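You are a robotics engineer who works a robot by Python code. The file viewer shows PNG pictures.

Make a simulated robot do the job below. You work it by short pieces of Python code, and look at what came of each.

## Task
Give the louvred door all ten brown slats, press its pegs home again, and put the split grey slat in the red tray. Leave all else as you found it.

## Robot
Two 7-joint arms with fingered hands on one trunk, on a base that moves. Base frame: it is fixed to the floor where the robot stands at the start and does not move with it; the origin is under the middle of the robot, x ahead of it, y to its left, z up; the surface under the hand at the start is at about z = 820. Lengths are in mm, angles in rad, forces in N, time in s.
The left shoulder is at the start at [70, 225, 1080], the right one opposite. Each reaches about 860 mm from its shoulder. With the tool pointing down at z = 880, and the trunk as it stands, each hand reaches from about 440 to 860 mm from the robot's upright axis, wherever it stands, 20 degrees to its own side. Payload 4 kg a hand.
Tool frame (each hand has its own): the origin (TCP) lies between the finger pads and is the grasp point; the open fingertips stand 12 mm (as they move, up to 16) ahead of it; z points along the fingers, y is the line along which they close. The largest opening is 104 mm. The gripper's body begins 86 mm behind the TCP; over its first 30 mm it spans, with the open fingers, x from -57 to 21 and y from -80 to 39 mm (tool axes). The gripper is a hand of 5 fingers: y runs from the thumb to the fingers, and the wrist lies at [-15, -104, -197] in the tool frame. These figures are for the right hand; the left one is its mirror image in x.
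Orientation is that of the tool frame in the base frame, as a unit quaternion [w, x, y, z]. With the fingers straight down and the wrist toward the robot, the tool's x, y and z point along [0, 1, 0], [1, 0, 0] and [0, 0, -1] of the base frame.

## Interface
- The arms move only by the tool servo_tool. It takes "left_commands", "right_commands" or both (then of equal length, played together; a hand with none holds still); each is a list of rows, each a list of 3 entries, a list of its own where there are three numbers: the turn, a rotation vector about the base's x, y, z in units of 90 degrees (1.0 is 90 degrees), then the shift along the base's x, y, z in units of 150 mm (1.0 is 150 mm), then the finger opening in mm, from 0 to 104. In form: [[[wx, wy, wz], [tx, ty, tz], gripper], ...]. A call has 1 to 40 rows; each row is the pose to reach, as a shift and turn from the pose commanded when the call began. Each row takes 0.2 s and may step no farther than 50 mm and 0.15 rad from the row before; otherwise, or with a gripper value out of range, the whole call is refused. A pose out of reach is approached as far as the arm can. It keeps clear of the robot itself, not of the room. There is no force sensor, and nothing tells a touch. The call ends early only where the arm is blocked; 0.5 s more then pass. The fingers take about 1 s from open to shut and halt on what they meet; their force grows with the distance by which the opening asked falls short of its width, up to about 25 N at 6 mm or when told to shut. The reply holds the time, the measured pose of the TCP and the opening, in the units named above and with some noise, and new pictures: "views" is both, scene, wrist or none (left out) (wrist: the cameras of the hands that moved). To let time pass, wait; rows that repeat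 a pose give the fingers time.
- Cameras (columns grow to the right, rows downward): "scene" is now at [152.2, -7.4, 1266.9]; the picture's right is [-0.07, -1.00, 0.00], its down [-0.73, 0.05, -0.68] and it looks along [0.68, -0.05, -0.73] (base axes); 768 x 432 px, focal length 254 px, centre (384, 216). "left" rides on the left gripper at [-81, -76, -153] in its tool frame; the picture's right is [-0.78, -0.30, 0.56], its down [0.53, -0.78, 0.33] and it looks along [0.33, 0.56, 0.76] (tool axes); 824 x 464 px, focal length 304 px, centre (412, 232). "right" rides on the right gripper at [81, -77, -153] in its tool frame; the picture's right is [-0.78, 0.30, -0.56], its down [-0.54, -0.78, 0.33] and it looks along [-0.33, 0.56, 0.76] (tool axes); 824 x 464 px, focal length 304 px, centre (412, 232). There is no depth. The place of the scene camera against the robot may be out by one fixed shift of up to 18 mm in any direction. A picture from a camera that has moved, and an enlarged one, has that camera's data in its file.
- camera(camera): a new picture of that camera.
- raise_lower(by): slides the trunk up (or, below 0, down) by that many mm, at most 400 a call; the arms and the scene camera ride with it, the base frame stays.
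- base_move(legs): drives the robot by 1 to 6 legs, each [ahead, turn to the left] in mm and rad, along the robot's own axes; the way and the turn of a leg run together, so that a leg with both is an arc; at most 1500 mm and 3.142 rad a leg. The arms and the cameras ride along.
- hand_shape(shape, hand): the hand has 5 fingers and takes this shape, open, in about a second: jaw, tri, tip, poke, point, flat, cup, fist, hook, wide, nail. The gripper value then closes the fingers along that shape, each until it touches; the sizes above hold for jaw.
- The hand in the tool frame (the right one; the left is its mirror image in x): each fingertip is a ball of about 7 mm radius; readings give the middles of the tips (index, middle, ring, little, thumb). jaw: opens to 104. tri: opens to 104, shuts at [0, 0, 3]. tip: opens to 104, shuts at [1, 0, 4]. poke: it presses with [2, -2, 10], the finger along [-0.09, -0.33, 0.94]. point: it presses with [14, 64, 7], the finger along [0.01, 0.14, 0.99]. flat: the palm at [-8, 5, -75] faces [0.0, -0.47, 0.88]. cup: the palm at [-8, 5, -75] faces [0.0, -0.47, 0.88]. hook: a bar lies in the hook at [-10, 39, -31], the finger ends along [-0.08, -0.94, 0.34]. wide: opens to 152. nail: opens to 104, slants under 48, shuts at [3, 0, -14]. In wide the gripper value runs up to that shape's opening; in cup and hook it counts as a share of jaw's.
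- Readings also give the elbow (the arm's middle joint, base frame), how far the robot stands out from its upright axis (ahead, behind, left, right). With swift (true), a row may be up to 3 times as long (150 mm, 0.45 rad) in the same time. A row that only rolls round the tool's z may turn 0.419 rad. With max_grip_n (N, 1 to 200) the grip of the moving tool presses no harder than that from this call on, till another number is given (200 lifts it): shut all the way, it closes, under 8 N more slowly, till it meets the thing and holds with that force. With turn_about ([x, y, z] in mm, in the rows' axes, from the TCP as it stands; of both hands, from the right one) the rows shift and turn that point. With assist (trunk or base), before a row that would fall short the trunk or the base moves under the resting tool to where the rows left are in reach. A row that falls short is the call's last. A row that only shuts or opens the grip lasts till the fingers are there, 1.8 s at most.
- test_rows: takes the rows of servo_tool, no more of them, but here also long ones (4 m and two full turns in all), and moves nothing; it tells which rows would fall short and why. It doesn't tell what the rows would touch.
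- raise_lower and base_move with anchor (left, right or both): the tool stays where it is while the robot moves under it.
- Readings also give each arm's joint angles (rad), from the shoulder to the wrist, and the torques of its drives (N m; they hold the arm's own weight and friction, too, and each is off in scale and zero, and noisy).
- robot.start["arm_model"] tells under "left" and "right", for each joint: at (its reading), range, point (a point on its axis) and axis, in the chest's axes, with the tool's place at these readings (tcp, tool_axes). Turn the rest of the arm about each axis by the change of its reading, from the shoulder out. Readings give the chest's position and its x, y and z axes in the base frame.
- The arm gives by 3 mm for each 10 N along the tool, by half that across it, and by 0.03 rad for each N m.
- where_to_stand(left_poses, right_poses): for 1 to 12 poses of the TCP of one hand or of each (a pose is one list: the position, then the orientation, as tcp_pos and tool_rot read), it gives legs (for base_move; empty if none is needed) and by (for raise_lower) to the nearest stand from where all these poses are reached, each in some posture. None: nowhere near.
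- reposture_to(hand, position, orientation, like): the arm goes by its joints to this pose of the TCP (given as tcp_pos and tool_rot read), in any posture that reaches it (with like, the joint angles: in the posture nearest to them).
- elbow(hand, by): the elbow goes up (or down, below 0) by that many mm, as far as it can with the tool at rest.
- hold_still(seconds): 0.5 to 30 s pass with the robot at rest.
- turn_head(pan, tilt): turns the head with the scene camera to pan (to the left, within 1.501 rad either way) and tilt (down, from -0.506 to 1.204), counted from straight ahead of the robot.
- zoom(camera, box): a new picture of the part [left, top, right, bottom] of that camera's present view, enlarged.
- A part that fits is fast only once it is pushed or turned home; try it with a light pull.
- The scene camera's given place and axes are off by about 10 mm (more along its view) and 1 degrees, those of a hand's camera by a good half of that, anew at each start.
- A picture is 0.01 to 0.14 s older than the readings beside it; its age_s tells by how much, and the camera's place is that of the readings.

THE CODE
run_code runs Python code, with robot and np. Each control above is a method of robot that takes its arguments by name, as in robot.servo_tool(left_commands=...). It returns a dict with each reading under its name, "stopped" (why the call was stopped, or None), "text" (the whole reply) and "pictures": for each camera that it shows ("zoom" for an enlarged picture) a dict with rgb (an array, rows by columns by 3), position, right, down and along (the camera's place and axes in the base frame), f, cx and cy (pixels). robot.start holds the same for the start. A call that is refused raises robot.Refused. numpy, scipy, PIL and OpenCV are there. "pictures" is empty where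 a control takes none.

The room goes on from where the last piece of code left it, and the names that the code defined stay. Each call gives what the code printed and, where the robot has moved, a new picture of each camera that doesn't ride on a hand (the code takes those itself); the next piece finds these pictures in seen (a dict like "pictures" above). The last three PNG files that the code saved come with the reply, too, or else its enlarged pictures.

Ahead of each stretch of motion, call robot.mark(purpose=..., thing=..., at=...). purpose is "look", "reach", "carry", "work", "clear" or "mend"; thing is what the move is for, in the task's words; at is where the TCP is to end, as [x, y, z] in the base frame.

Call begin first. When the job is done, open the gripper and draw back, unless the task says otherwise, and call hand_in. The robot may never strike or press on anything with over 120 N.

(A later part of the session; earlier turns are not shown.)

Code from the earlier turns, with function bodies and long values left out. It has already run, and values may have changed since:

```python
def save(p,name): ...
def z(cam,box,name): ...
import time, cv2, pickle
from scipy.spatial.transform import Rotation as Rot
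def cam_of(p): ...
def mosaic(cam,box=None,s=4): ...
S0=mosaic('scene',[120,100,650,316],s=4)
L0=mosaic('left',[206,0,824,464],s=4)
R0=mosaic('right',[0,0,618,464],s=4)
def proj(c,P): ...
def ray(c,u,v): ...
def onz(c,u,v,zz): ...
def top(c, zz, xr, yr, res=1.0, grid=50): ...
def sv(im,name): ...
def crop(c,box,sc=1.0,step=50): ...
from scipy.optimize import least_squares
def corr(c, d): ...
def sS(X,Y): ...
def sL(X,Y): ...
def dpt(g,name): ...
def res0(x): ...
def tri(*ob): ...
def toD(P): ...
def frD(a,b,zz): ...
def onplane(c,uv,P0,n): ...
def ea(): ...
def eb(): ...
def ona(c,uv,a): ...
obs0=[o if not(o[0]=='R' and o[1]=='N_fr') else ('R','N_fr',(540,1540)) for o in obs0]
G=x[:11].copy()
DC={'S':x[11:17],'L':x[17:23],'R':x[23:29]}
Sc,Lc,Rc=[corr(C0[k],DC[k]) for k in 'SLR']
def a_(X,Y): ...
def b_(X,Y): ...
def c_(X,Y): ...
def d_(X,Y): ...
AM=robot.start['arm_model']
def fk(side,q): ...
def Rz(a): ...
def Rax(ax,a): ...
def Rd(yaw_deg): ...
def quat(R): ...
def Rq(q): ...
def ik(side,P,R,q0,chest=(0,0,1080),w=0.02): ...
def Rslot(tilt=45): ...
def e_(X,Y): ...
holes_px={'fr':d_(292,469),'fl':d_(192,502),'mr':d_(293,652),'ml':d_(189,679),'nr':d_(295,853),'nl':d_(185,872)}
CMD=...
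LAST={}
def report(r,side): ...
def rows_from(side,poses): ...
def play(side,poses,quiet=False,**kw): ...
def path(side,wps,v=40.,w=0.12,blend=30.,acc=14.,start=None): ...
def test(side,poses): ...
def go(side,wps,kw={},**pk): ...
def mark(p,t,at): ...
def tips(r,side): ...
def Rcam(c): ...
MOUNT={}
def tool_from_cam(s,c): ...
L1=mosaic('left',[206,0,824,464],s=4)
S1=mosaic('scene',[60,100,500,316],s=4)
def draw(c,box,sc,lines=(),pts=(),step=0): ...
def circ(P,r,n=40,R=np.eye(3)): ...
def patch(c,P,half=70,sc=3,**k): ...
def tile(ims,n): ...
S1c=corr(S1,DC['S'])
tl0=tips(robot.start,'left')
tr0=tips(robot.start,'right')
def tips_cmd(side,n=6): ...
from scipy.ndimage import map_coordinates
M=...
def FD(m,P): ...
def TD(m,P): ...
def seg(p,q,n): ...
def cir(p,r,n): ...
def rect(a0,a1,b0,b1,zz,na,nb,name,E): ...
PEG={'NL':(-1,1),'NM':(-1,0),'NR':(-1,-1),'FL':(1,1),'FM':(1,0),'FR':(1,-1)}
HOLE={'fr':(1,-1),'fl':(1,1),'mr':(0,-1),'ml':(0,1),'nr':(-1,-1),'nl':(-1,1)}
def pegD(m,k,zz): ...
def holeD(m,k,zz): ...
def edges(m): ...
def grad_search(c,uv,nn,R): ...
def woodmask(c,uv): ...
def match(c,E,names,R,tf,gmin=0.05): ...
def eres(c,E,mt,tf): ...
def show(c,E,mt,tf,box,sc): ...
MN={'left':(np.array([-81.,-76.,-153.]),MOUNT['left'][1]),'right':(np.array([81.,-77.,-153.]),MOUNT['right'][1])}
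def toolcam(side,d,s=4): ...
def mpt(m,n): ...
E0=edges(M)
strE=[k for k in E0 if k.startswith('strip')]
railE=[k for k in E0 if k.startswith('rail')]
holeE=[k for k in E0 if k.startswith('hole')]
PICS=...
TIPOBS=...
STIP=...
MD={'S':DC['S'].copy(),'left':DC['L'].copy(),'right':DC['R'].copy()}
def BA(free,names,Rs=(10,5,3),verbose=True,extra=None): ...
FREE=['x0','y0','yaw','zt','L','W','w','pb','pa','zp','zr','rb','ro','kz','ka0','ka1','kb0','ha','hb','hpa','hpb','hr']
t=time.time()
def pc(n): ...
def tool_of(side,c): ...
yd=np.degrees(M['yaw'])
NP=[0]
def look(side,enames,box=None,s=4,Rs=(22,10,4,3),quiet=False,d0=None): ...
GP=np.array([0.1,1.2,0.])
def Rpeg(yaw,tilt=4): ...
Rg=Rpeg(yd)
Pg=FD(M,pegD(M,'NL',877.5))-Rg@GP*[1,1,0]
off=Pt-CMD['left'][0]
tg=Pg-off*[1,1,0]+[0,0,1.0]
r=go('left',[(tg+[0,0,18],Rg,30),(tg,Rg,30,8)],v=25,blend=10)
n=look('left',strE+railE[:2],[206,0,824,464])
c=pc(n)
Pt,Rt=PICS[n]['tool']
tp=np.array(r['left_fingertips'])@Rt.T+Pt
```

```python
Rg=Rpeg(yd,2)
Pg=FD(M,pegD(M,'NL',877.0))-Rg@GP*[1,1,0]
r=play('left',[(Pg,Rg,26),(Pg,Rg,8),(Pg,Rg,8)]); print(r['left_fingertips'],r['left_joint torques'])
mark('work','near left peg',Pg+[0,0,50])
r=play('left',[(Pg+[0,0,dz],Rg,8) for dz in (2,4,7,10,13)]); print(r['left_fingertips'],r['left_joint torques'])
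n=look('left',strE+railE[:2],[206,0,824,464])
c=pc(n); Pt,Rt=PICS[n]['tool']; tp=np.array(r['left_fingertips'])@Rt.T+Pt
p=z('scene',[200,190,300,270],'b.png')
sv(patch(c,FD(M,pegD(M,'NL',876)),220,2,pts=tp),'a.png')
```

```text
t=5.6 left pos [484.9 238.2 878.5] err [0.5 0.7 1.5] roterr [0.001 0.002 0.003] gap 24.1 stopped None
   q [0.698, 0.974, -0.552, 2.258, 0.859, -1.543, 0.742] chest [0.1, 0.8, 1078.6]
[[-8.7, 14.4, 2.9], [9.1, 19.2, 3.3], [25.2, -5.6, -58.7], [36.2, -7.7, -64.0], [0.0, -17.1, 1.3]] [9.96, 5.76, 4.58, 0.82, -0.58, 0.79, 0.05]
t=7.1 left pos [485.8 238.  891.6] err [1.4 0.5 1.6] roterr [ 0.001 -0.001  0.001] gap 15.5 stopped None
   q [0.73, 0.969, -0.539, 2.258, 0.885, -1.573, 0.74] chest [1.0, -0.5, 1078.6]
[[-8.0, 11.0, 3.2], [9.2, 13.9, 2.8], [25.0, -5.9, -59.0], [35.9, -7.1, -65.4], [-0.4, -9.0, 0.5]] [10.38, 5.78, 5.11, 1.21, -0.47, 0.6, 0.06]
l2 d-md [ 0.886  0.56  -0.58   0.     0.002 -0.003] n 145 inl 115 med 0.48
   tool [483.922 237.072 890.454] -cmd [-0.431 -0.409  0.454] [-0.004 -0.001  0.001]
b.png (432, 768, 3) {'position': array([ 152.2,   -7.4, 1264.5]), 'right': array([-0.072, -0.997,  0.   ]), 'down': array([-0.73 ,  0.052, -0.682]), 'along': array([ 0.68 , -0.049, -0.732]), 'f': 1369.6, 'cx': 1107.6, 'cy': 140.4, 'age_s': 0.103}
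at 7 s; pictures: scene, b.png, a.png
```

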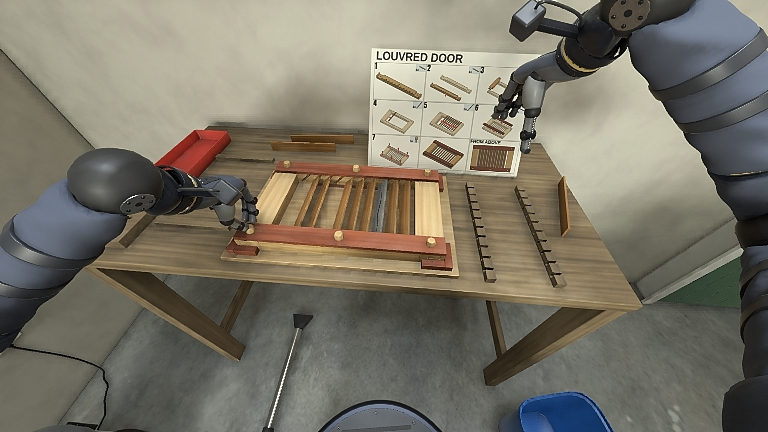

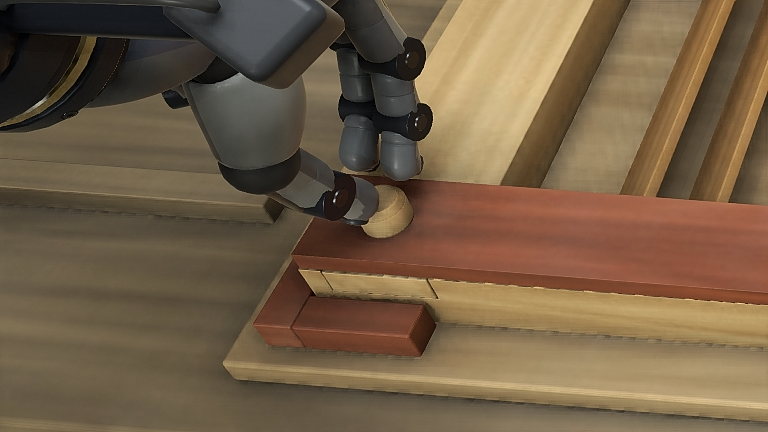

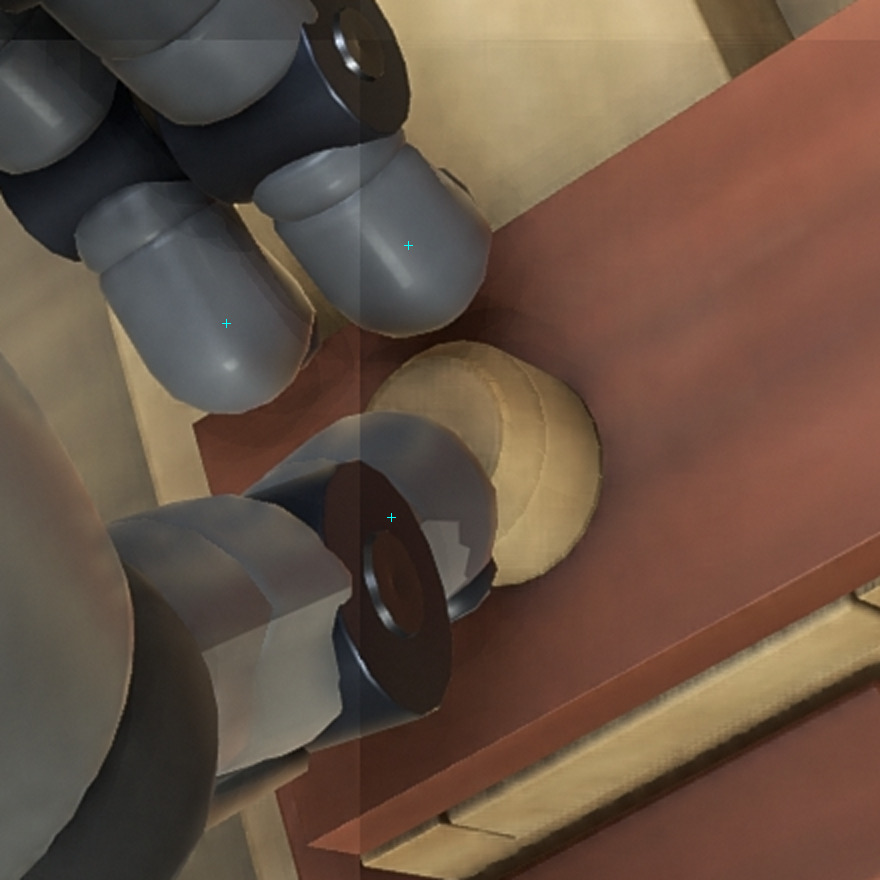

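```python
E=edges(M)
for nm,idx,q,nn in PICS['l2']['mt']: print(nm,np.round(np.median(((proj(pc('l2'),FD(M,E[nm][0][idx]))-q)*nn).sum(1)),2),end='; ')
Rg=Rpeg(yd,4)
Pg=FD(M,pegD(M,'NL',879.0))-Rg@GP*[1,1,0]
mark('mend','near left peg',Pg)
r=play('left',[(Pg+[0,0,11],Rg,28),(Pg+[0,0,10],Rg,28),(Pg+[0,0,7],Rg,28),(Pg+[0,0,3],Rg,28),(Pg,Rg,28)]); print(r['left_fingertips'],r['left_joint torques'])
r=play('left',[(Pg,Rg,0)]); print(r['left_fingertips'],r['left_joint torques'])
n=look('left',strE+railE[:2],[206,0,824,464])
c=pc(n); Pt,Rt=PICS[n]['tool']; tp=np.array(r['left_fingertips'])@Rt.T+Pt; print(TD(M,tp[[0,1,4]])-pegD(M,'NL',0))
p=z('scene',[215,205,285,255],'b.png')
sv(patch(c,FD(M,pegD(M,'NL',876)),180,2,pts=tp),'a.png')
```

```text
stripF_n 1.04; stripF_f -0.26; stripF_l 0.71; stripN_n 0.05; stripN_f -0.46; stripN_l 0.36; railL_i -0.06; railL_o 0.02; t=8.6 left pos [485.5 237.3 878.9] err [ 1.1 -0.2 -0.1] roterr [ 0.002 -0.001  0.001] gap 26.1 stopped None
   q [0.67, 0.99, -0.539, 2.285, 0.829, -1.511, 0.754] chest [1.0, -0.5, 1078.6]
[[-8.8, 21.5, 4.0], [9.4, 21.2, 3.0], [26.2, -7.2, -55.4], [36.5, -8.0, -62.2], [1.3, -22.3, 2.7]] [9.44, 7.06, 5.08, 1.82, -0.6, 0.67, 0.09]
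t=10.3 left pos [483.5 237.1 881. ] err [-0.9 -0.4  2. ] roterr [0.002 0.004 0.001] gap 9.3 stopped None
   q [0.677, 0.988, -0.539, 2.283, 0.838, -1.52, 0.752] chest [-0.6, -0.7, 1077.4]
[[-10.2, 9.0, 4.5], [8.6, 10.5, 4.1], [25.1, -6.8, -60.6], [36.4, -7.7, -66.5], [0.8, -15.0, 3.2]] [9.43, 6.05, 4.72, 0.47, -0.65, 0.53, -0.01]
l3 d-md [-0.1    0.064 -0.132  0.     0.001 -0.003] n 144 inl 108 med 0.47
   tool [482.091 236.7   880.391] -cmd [-2.265 -0.781  1.391] [ 0.002  0.006 -0.   ]
[[  5.938 -11.393 876.462]
 [  7.41    7.407 876.968]
 [-18.096  -0.392 876.251]]
b.png (432, 768, 3) {'position': array([ 151.5,   -7.5, 1264.6]), 'right': array([-0.071, -0.997, -0.   ]), 'down': array([-0.729,  0.052, -0.682]), 'along': array([ 0.68 , -0.049, -0.731]), 'f': 2191.4, 'cx': 1541.8, 'cy': 95.0, 'age_s': 0.116}
at 10 s; pictures: scene, b.png, a.png
```

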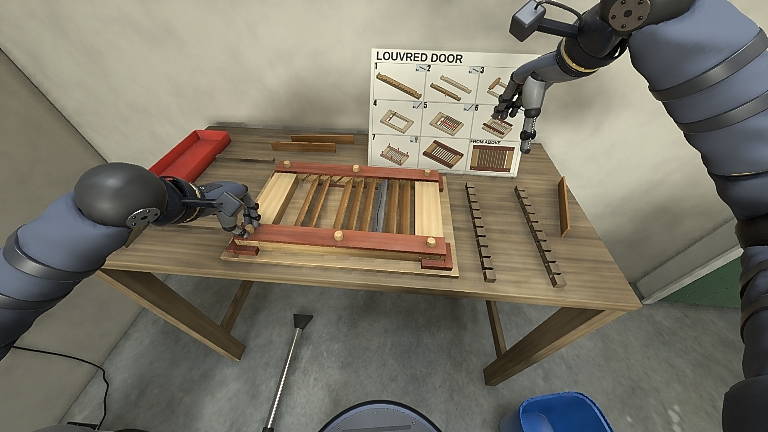

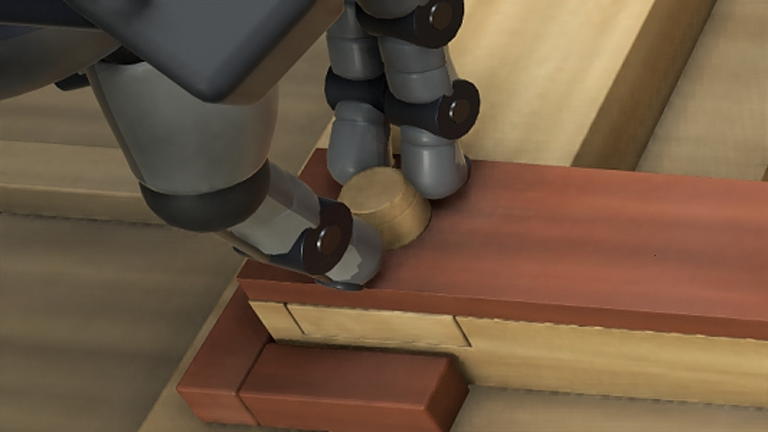

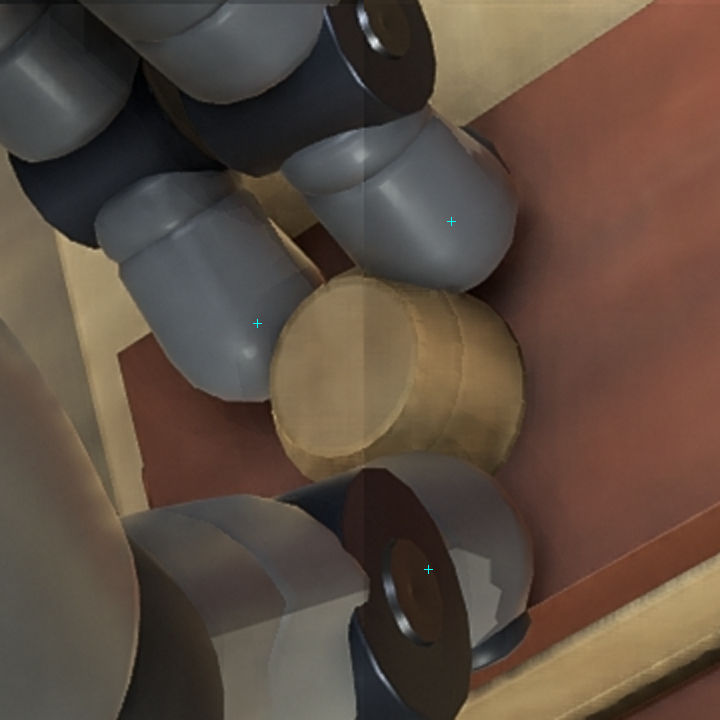

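```python
mark('work','near left peg',Pg+[0,0,50])
r=play('left',[(Pg+[0,0,dz],Rg,0) for dz in (2,4,6,8,10)]); print(r['left_fingertips'],r['left_joint torques'])
n=look('left',strE+railE[:2],[206,0,824,464])
c=pc(n); Pt,Rt=PICS[n]['tool']; tp=np.array(r['left_fingertips'])@Rt.T+Pt; print(TD(M,tp[[0,1,4]])-pegD(M,'NL',0))
p=z('scene',[215,205,285,255],'b.png')
sv(patch(c,FD(M,pegD(M,'NL',880)),180,2,pts=tp),'a.png')
```

```text
t=11.8 left pos [484.6 237.9 890.2] err [0.2 0.4 1.2] roterr [ 0.006 -0.003  0.001] gap 5.4 stopped None
   q [0.7, 0.984, -0.532, 2.285, 0.852, -1.538, 0.752] chest [1.0, -0.2, 1077.9]
[[-7.1, 3.7, 1.8], [10.1, 2.6, 0.0], [24.0, -4.2, -65.4], [36.7, -5.0, -70.2], [0.9, 0.5, -0.7]] [10.06, 6.0, 5.31, 1.3, -0.52, 0.35, 0.04]
l4 d-md [ 1.017 -1.614  1.136 -0.003 -0.001 -0.003] n 122 inl 109 med 0.30
   tool [487.03  236.388 888.439] -cmd [ 2.674 -1.093 -0.561] [ 0.004 -0.001  0.004]
[[  5.452  -7.879 886.873]
 [  4.156   9.309 888.663]
 [  2.051   0.098 889.176]]
b.png (432, 768, 3) {'position': array([ 152.4,   -7.3, 1264.5]), 'right': array([-0.071, -0.997,  0.   ]), 'down': array([-0.73 ,  0.052, -0.682]), 'along': array([ 0.68 , -0.049, -0.732]), 'f': 2191.4, 'cx': 1541.8, 'cy': 95.0, 'age_s': 0.113}
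at 12 s; pictures: scene, b.png, a.png
```

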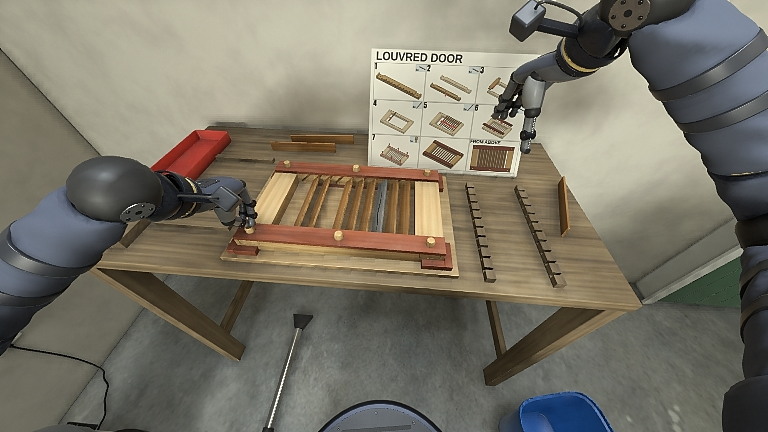

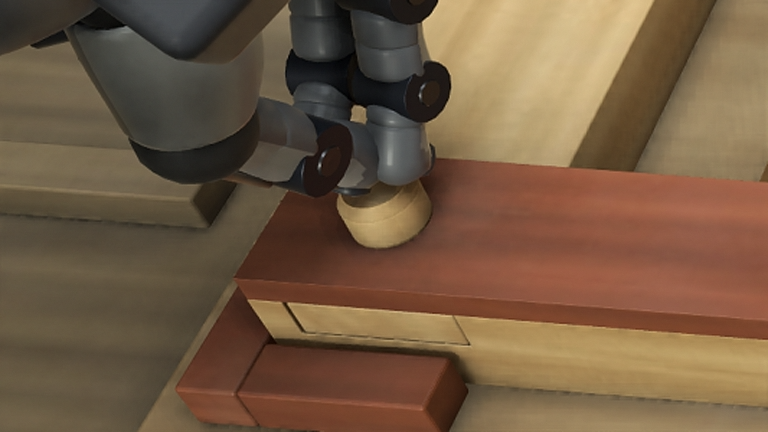

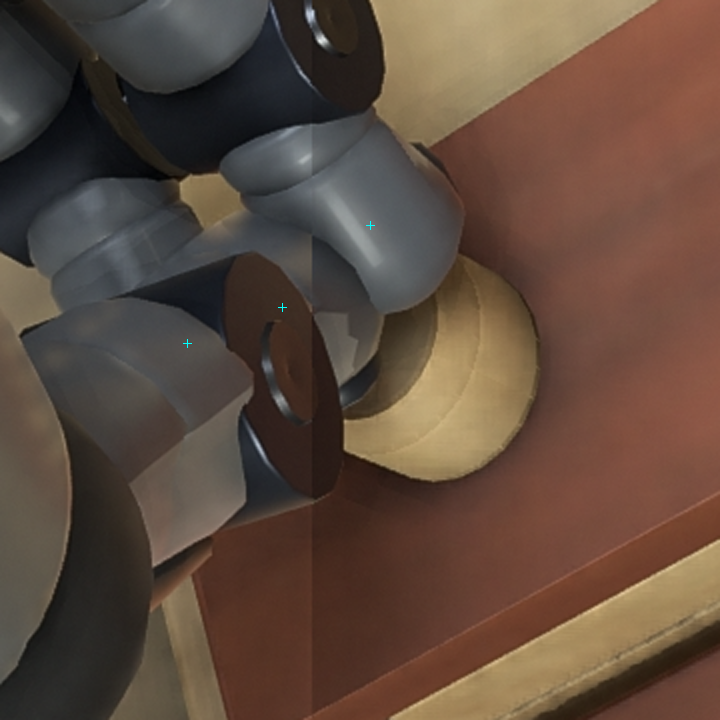

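```python
n=look('scene',strE+railE+['blk_f','blk_r']+holeE[:3],[120,100,500,316])
E=edges(M)
for nm,idx,q,nn in PICS[n]['mt']: print(nm,np.round(np.median(((proj(pc(n),FD(M,E[nm][0][idx]))-q)*nn).sum(1)),2),end='; ')
def z6(cam,P,c,W=768,H=432,s=6):
    u,v=proj(c,P)/(c['cx']/(W/2)); w,h=W/s,H/s
    x0=np.clip(u-w/2,0,W-w); y0=np.clip(v-h/2,0,H-h)
    p=robot.zoom(camera=cam,box=[float(x0),float(y0),float(x0+w),float(y0+h)])['pictures']['zoom']
    o=dict(c); o={k:o[k] for k in('position','right','down','along')}; o.update(f=p['f'],cx=p['cx'],cy=p['cy'],rgb=np.asarray(p['rgb']).astype(np.uint8)); return o
cl=pc('l4')
ims=[]
for k in('FL','NM'):
    P=FD(M,pegD(M,k,872)); o=z6('left',P,cl,824,464); ims.append(patch(o,P,70 if k=='FL' else 200,6 if k=='FL' else 2.1))
sv(tile(ims,2),'a.png')
```

```text
s5 d-md [ 0.808  0.027 -0.675 -0.    -0.001 -0.001] n 342 inl 327 med 0.22
stripF_n 0.0; stripF_f 0.01; stripF_r 0.23; stripF_l 0.03; stripN_n -0.02; stripN_f -0.01; stripN_r -0.25; stripN_l -0.04; railL_i 0.25; railL_o 0.02; railR_i -0.27; railR_o 0.24; blk_r -0.49;
at 12 s; pictures: a.png
```

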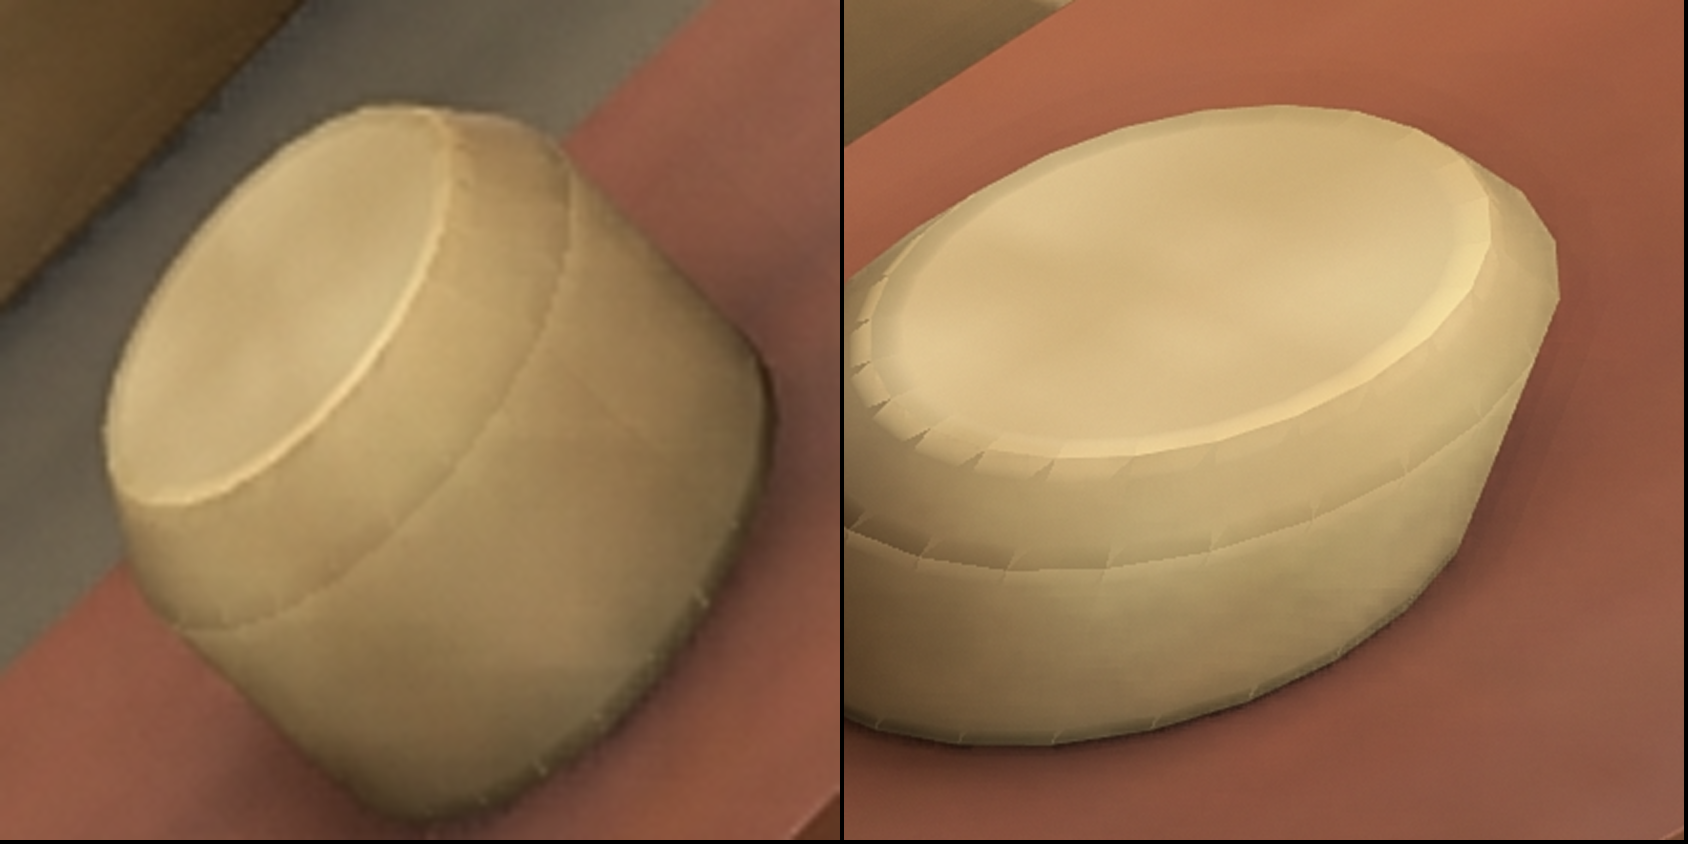

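```python
def headlines(P,R=np.eye(3)):
    P=np.asarray(P,float); return [circ(P+R@[0,0,h],r,R=R) for h,r in ((0,9),(9,9),(12.8,7.3))]
GP=np.array([0.0,2.5,0.])
Rg=Rpeg(yd,3)
Pg=FD(M,pegD(M,'NL',877.2))-Rg@GP*[1,1,0]
mark('mend','near left peg',Pg)
r=play('left',[(Pg+[0,0,13],Rg,30),(Pg+[0,0,12],Rg,30),(Pg+[0,0,8],Rg,30),(Pg+[0,0,4],Rg,28),(Pg+[0,0,1.5],Rg,24)]); print(r['left_fingertips'],r['left_joint torques'])
r=play('left',[(Pg+[0,0,1],Rg,16),(Pg,Rg,0),(Pg,Rg,0)]); print(r['left_fingertips'],r['left_joint torques'])
n=look('left',strE+railE[:2],[206,0,824,464])
c=pc(n); Pt,Rt=PICS[n]['tool']; tp=np.array(r['left_fingertips'])@Rt.T+Pt; print(TD(M,tp[[0,1,4]])-pegD(M,'NL',0))
P=FD(M,pegD(M,'NL',M['zt'])); o=z6('scene',P,pc('s5'))
sv(tile([patch(c,P+[0,0,8],170,2,pts=tp,lines=headlines(P)),patch(o,P+[0,0,8],110,3.1,pts=tp,lines=headlines(P))],2),'a.png')
```

```text
t=13.3 left pos [483.1 236.9 879.9] err [ 0.  -0.9  1.2] roterr [ 0.002 -0.003  0.001] gap 22.9 stopped None
   q [0.681, 0.984, -0.541, 2.276, 0.841, -1.524, 0.749] chest [0.7, -0.3, 1077.9]
[[-8.9, 18.3, 3.9], [8.3, 18.9, 4.2], [24.8, -8.7, -56.1], [35.7, -8.1, -61.2], [0.5, -17.4, 2.7]] [9.57, 6.1, 4.64, 0.99, -0.3, 0.28, 0.01]
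t=14.8 left pos [482.5 237.9 881. ] err [-0.6  0.1  3.8] roterr [ 0.002 -0.006  0.003] gap 14.4 stopped None
   q [0.677, 0.988, -0.539, 2.281, 0.841, -1.522, 0.75] chest [-1.0, 0.3, 1078.4]
[[-9.3, 14.4, 3.3], [8.8, 12.6, 1.7], [24.5, -6.0, -63.3], [35.7, -6.1, -68.8], [0.9, -11.2, 1.9]] [8.33, 6.19, 3.63, 0.86, -0.28, 0.36, 0.05]
l6 d-md [ 0.485  0.281 -0.326 -0.003  0.003 -0.005] n 144 inl 98 med 0.53
   tool [481.12  236.917 879.812] -cmd [-1.964 -0.848  2.612] [-0.003 -0.004  0.002]
[[ 10.266 -10.39  877.351]
 [  8.335   7.709 878.805]
 [-15.397  -0.251 877.281]]
at 15 s; pictures: scene, a.png
```

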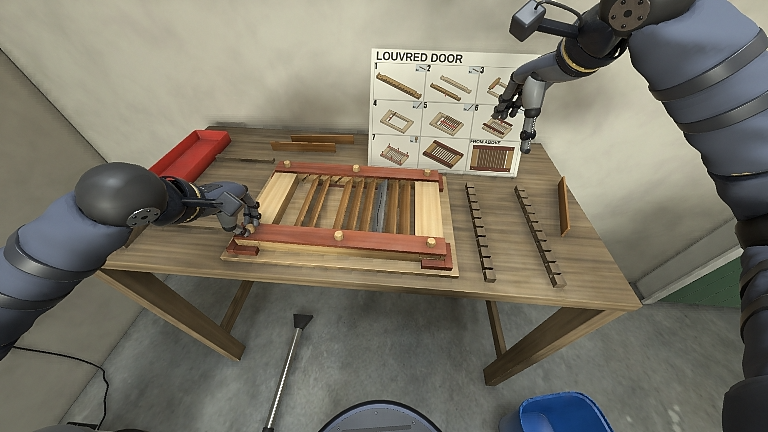

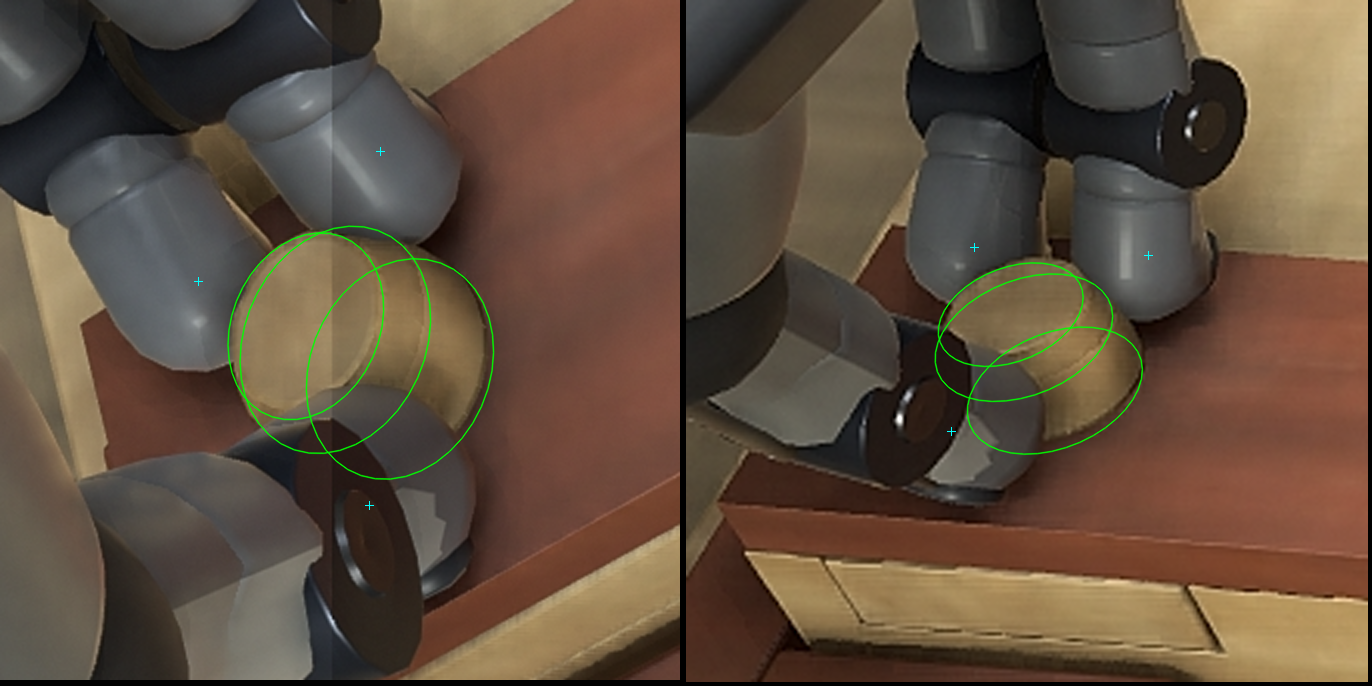

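```python
mark('work','near left peg',Pg+[0,0,50])
def jac(side,q):
    p,R,P=fk(side,q); J=np.zeros((6,7)); m=AM[side]; Rr=np.eye(3)
    for i in range(7):
        a=np.array(m['axis'][i]); a=a/np.linalg.norm(a); w=Rr@a
        J[:3,i]=np.cross(w,p-P[i])/1000; J[3:,i]=w; Rr=Rr@Rot.from_rotvec(a*(q[i]-m['at'][i])).as_matrix()
    return J
print(jac('left',LAST['left_joint angles'])[:3])
ims=[]
def handzoom(side,box):
    p=robot.zoom(camera=side,box=box)['pictures']['zoom']; return np.asarray(p['rgb']).astype(np.uint8)
for dz in (3.5,6):
    r=play('left',[(Pg+[0,0,dz-1],Rg,0),(Pg+[0,0,dz],Rg,0)]); print(r['left_fingertips'],r['left_joint torques'])
    ims.append(handzoom('left',[345,235,482,312])[:,150:700])
    o=z6('scene',P,pc('s5')); ims.append(patch(o,P+[0,0,8],110,2.1,lines=headlines(P)))
sv(tile(ims,2),'a.png')
```

```text
[[ 0.198 -0.008  0.159 -0.198 -0.158  0.11   0.006]
 [ 0.     0.413  0.109 -0.244 -0.142 -0.168 -0.037]
 [ 0.413  0.01   0.34   0.12  -0.07   0.092  0.01 ]]
t=15.8 left pos [482.4 237.5 880.5] err [-0.7 -0.3 -0.2] roterr [ 0.001 -0.002  0.001] gap 13.4 stopped None
   q [0.684, 0.983, -0.541, 2.279, 0.846, -1.532, 0.75] chest [-0.7, 0.5, 1078.3]
[[-7.7, 14.4, 4.5], [11.1, 11.3, 1.8], [24.5, -4.3, -64.2], [37.5, -5.4, -69.6], [-0.6, -9.8, 1.2]] [10.89, 5.94, 5.58, 0.86, -0.94, 0.9, 0.12]
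t=16.6 left pos [483.  239.1 886.3] err [-0.1  1.3  3.1] roterr [ 0.003 -0.005  0.004] gap 8.9 stopped None
   q [0.695, 0.984, -0.534, 2.279, 0.855, -1.541, 0.749] chest [-1.2, 0.8, 1078.5]
[[-9.2, 10.4, 2.9], [9.4, 8.9, 1.5], [24.5, -4.3, -64.2], [37.0, -5.0, -70.7], [-0.8, -4.8, -0.5]] [8.39, 5.28, 3.72, 0.94, -0.01, 0.82, 0.12]
at 17 s; pictures: scene, a.png
```

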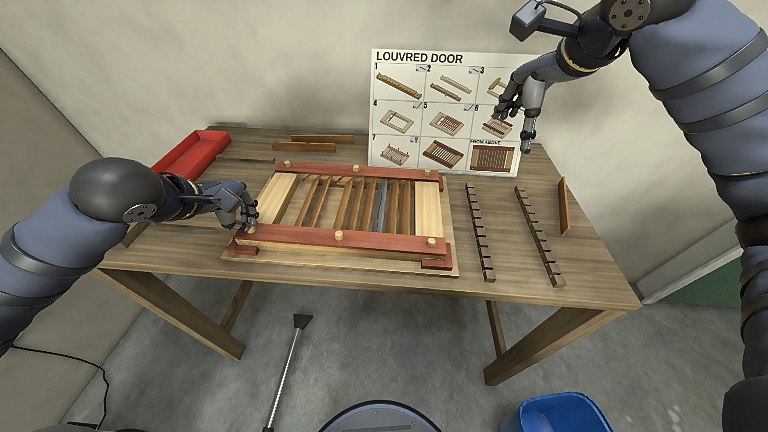

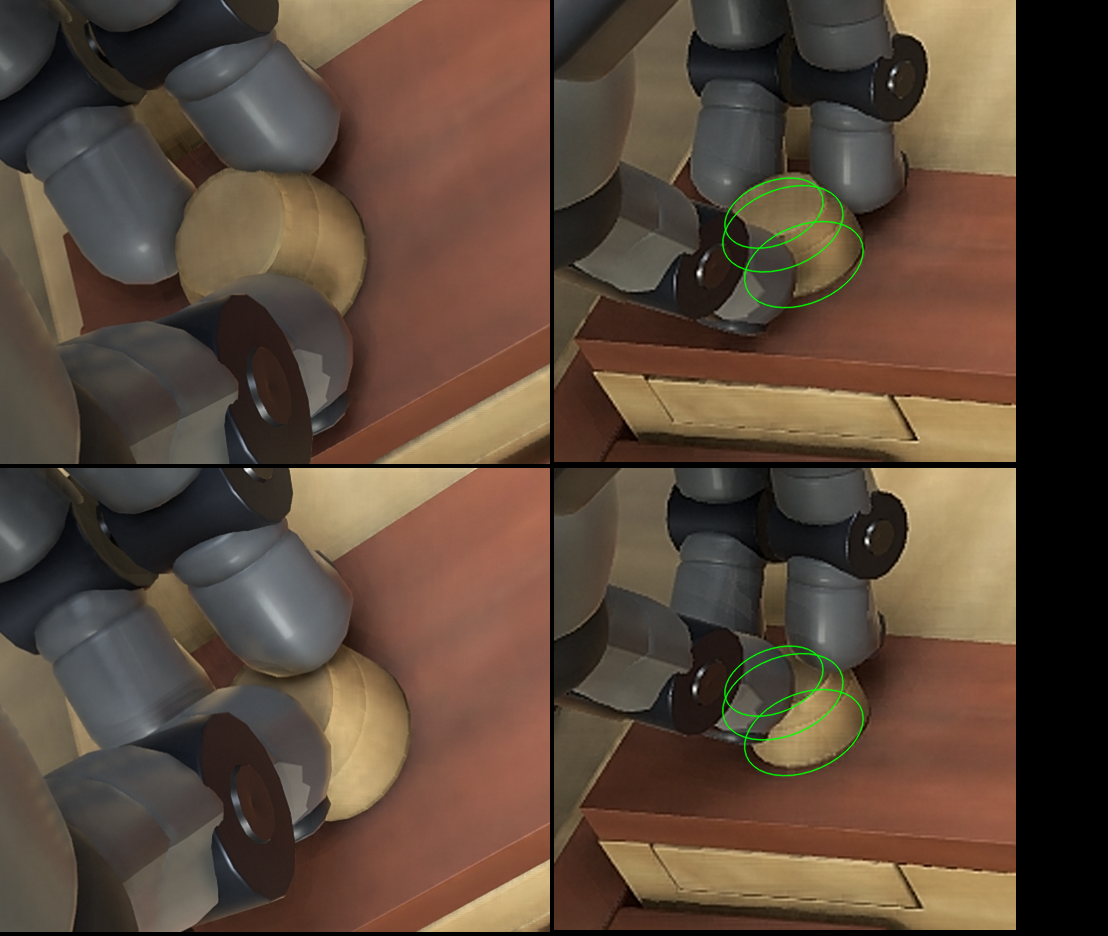

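```python
GP=np.array([0.0,2.5,0.])
Rg=Rpeg(yd,3)
Pg=FD(M,pegD(M,'NL',877.))-Rg@GP*[1,1,0]
mark('mend','near left peg',Pg-[0,0,2])
r=play('left',[(Pg+[0,0,7],Rg,26),(Pg+[0,0,7],Rg,26),(Pg+[0,0,4],Rg,26),(Pg+[0,0,1],Rg,25),(Pg,Rg,25)]); print(r['left_fingertips'],r['left_joint torques'])
n=look('left',strE+railE[:2],[206,0,824,464],Rs=(22,10,6,4,3))
ims=[handzoom('left',[345,235,482,312])[:,150:700]]; o=z6('scene',P,pc('s5')); ims.append(patch(o,P+[0,0,8],110,2.1))
r=play('left',[(Pg-[0,0,1.5],Rg,25),(Pg-[0,0,2.5],Rg,25)]); print(r['left_fingertips'],r['left_joint torques'])
n=look('left',strE+railE[:2],[206,0,824,464],Rs=(22,10,6,4,3))
ims+=[handzoom('left',[345,235,482,312])[:,150:700]]; o=z6('scene',P,pc('s5')); ims.append(patch(o,P+[0,0,8],110,2.1))
sv(tile(ims,2),'a.png')
E=edges(M)
for nm,idx,q,nn in PICS[n]['mt']: print(nm,np.round(np.median(((proj(pc(n),FD(M,E[nm][0][idx]))-q)*nn).sum(1)),2),end='; ')
```

```text
t=18.7 left pos [482.4 236.9 878.6] err [-0.7 -0.9  1.6] roterr [ 0.003 -0.005  0.001] gap 26.1 stopped None
   q [0.674, 0.986, -0.539, 2.279, 0.84, -1.52, 0.752] chest [-0.5, 0.3, 1078.4]
[[-8.9, 19.0, 2.7], [9.2, 20.0, 3.8], [25.4, -6.7, -56.2], [35.5, -8.2, -62.8], [-0.4, -21.3, 2.2]] [8.9, 6.04, 4.81, 1.29, -0.29, 0.3, 0.06]
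l7 d-md [-0.984  0.569 -0.828 -0.003  0.003 -0.004] n 143 inl 101 med 0.55
   tool [481.539 236.973 878.044] -cmd [-1.544 -0.792  1.044] [-0.003 -0.002  0.002]
t=19.6 left pos [482.9 237.2 878.4] err [-0.2 -0.6  3.9] roterr [ 0.003 -0.005  0.001] gap 25.7 stopped None
   q [0.674, 0.988, -0.539, 2.278, 0.84, -1.518, 0.75] chest [-0.7, 0.1, 1078.4]
[[-8.4, 17.8, 2.3], [8.9, 18.9, 3.6], [25.3, -6.9, -57.6], [36.2, -7.3, -63.6], [-0.2, -16.7, 1.7]] [7.48, 6.11, 3.35, 0.57, -0.05, -0.15, -0.1]
l8 d-md [-0.578  1.305 -1.496 -0.002  0.003 -0.003] n 140 inl 89 med 0.66
   tool [480.969 237.286 877.826] -cmd [-2.115 -0.479  3.326] [-0.003 -0.002  0.002]
stripF_n 0.94; stripF_f -0.51; stripF_l 0.67; stripN_n 0.12; stripN_f -1.05; stripN_l -1.2; railL_i 0.01; railL_o 0.11;
at 20 s; pictures: scene, a.png
```

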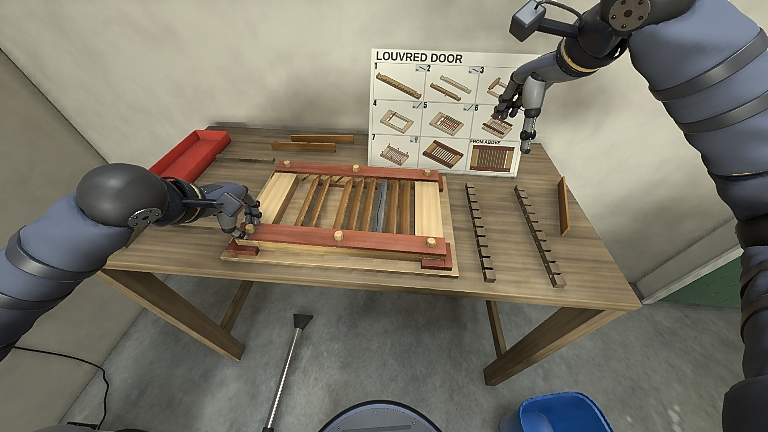

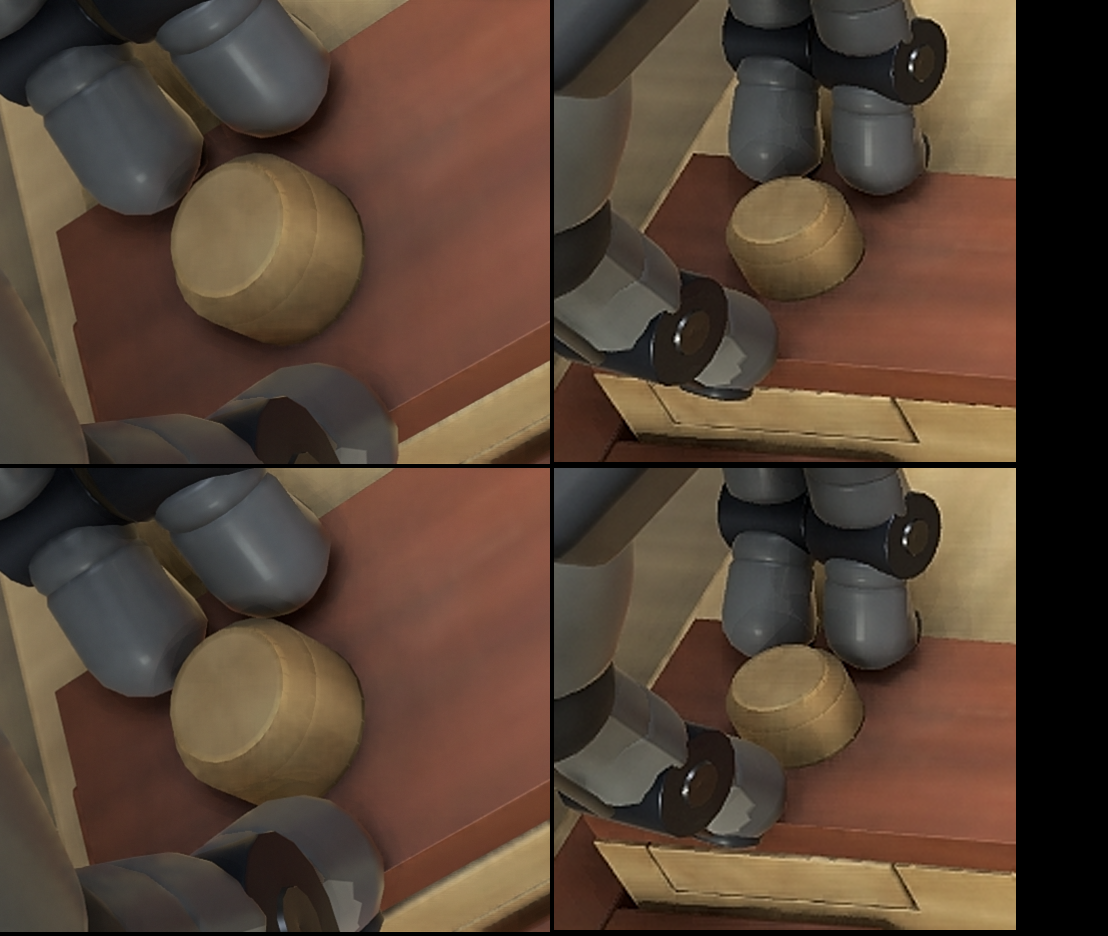

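```python
Pl=Pg-[0,0,2.5]
r=play('left',[(Pl+[0.7,0,0],Rg,0),(Pl+[0.7,0,0],Rg,0)]); print(r['left_fingertips'],r['left_joint torques'])
n=look('left',strE+railE[:2],[206,0,824,464],Rs=(22,10,6,4,3))
ims=[handzoom('left',[345,235,482,312])[:,150:700]]; o=z6('scene',P,pc('s5')); ims.append(patch(o,P+[0,0,8],110,2.1))
sv(tile(ims,2),'a.png')
```

```text
t=20.5 left pos [484.9 236.9 878.7] err [ 1.1 -0.9  4.2] roterr [-0.003 -0.013  0.004] gap 10.6 stopped None
   q [0.675, 0.986, -0.538, 2.276, 0.834, -1.517, 0.75] chest [-0.7, 0.1, 1078.4]
[[-9.5, 12.0, 5.0], [8.6, 10.5, 5.0], [25.2, -6.5, -55.3], [36.0, -8.9, -61.9], [-0.4, -18.1, 2.8]] [5.16, 6.4, 1.71, 0.89, 0.55, -0.71, -0.04]
l9 d-md [ 0.569  1.196 -1.756 -0.002  0.004 -0.003] n 145 inl 93 med 0.61
   tool [483.457 237.112 879.325] -cmd [-0.327 -0.652  4.825] [-0.005 -0.009  0.004]
at 20 s; pictures: scene, a.png
```

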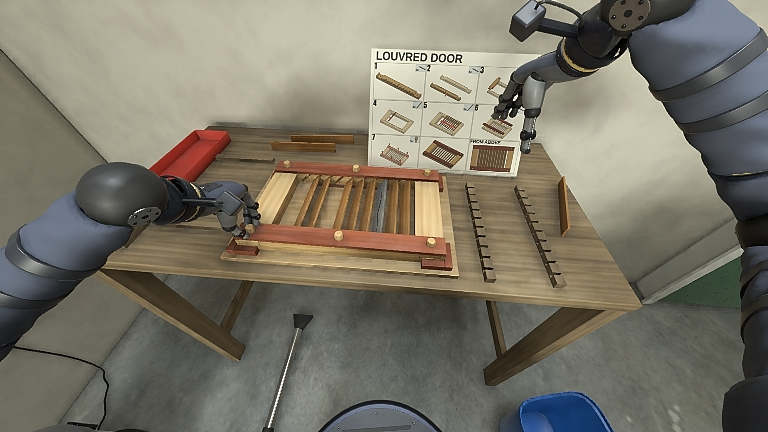

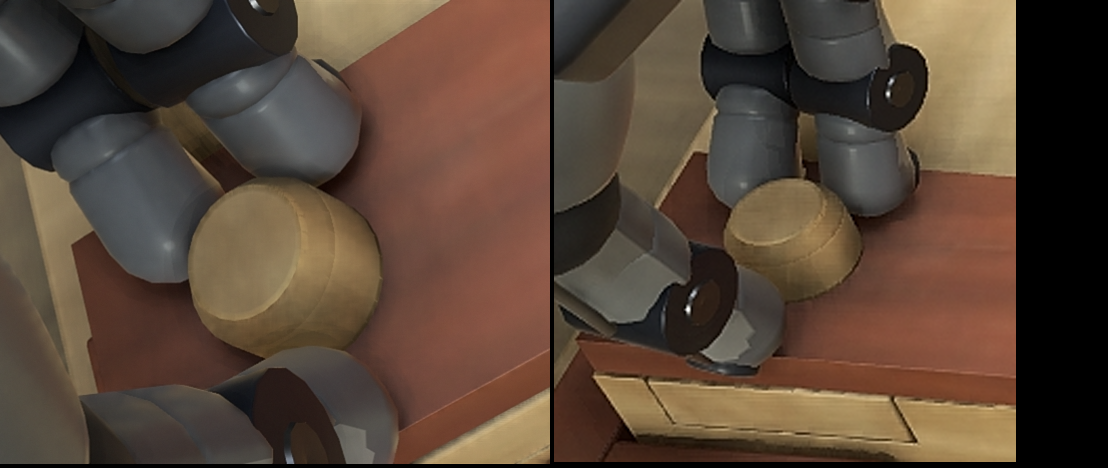

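```python
r=play('left',[(Pl+[1.2,0,1.2],Rg,0),(Pl+[1.7,0,2.2],Rg,0),(Pl+[1.7,0,2.2],Rg,0),(Pl+[1.7,0,2.2],Rg,0),(Pl+[1.7,0,2.2],Rg,0)]); print(r['left_fingertips'],r['left_joint torques'])
n=look('left',strE+railE[:2],[206,0,824,464],Rs=(22,10,6,4,3))
ims=[handzoom('left',[345,235,482,312])[:,150:700]]; o=z6('scene',P,pc('s5')); ims.append(patch(o,P+[0,0,8],110,2.1))
sv(tile(ims,2),'a.png')
```

```text
t=22.0 left pos [484.7 239.  879.9] err [-0.1  1.2  3.2] roterr [0.004 0.001 0.004] gap 10.1 stopped None
   q [0.686, 0.981, -0.543, 2.271, 0.843, -1.532, 0.749] chest [-1.0, 0.3, 1078.4]
[[-10.5, 12.3, 4.0], [9.1, 9.0, 5.0], [25.3, -5.9, -61.2], [36.3, -7.4, -66.6], [-0.6, -15.9, 3.3]] [7.48, 6.44, 3.46, 0.85, -0.2, 0.49, -0.01]
l10 d-md [-0.29   0.225  0.948 -0.003  0.004 -0.004] n 144 inl 94 med 0.69
   tool [482.74  237.523 879.65 ] -cmd [-2.043 -0.242  2.95 ] [-0.     0.001  0.006]
at 22 s; pictures: scene, a.png
```

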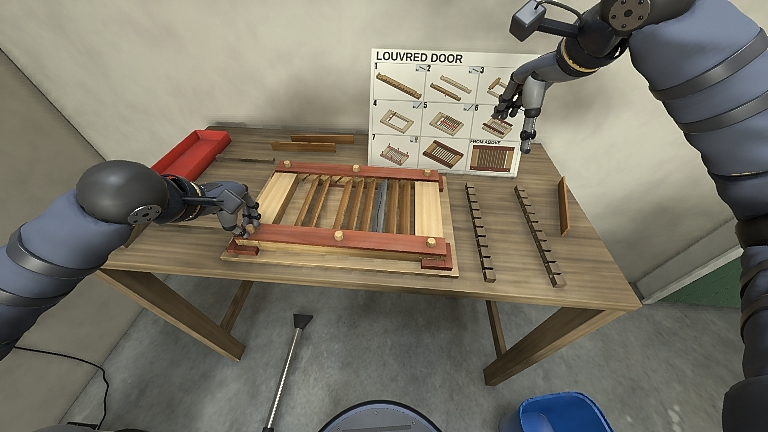

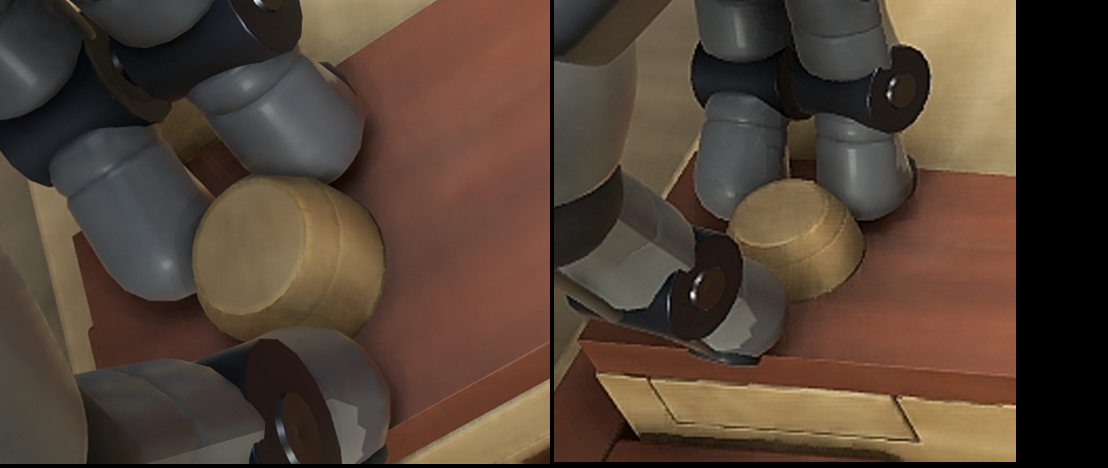

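```python
mark('work','near left peg',Pg+[0,0,50])
ims=[]
for dzs in ((4,5.5,6.5),):
    r=play('left',[(Pl+[1.7,0,dz],Rg,0) for dz in dzs]); print(r['left_fingertips'],r['left_joint torques'])
    ims.append(handzoom('left',[345,235,482,312])[:,150:700])
    o=z6('scene',P,pc('s5')); ims.append(patch(o,P+[0,0,8],110,2.1))
sv(tile(ims,2),'a.png')
```

```text
t=23.1 left pos [484.1 238.  881.1] err [-0.7  0.2  0.1] roterr [0.004 0.001 0.003] gap 11.6 stopped None
   q [0.686, 0.983, -0.539, 2.272, 0.848, -1.531, 0.745] chest [0.5, 0.2, 1077.4]
[[-8.9, 11.0, 3.6], [8.8, 9.2, 2.9], [24.5, -5.5, -59.1], [37.0, -7.4, -65.4], [0.8, -14.8, 2.7]] [10.48, 6.88, 6.15, 1.71, -0.78, 0.88, 0.02]
at 23 s; pictures: scene, a.png
```

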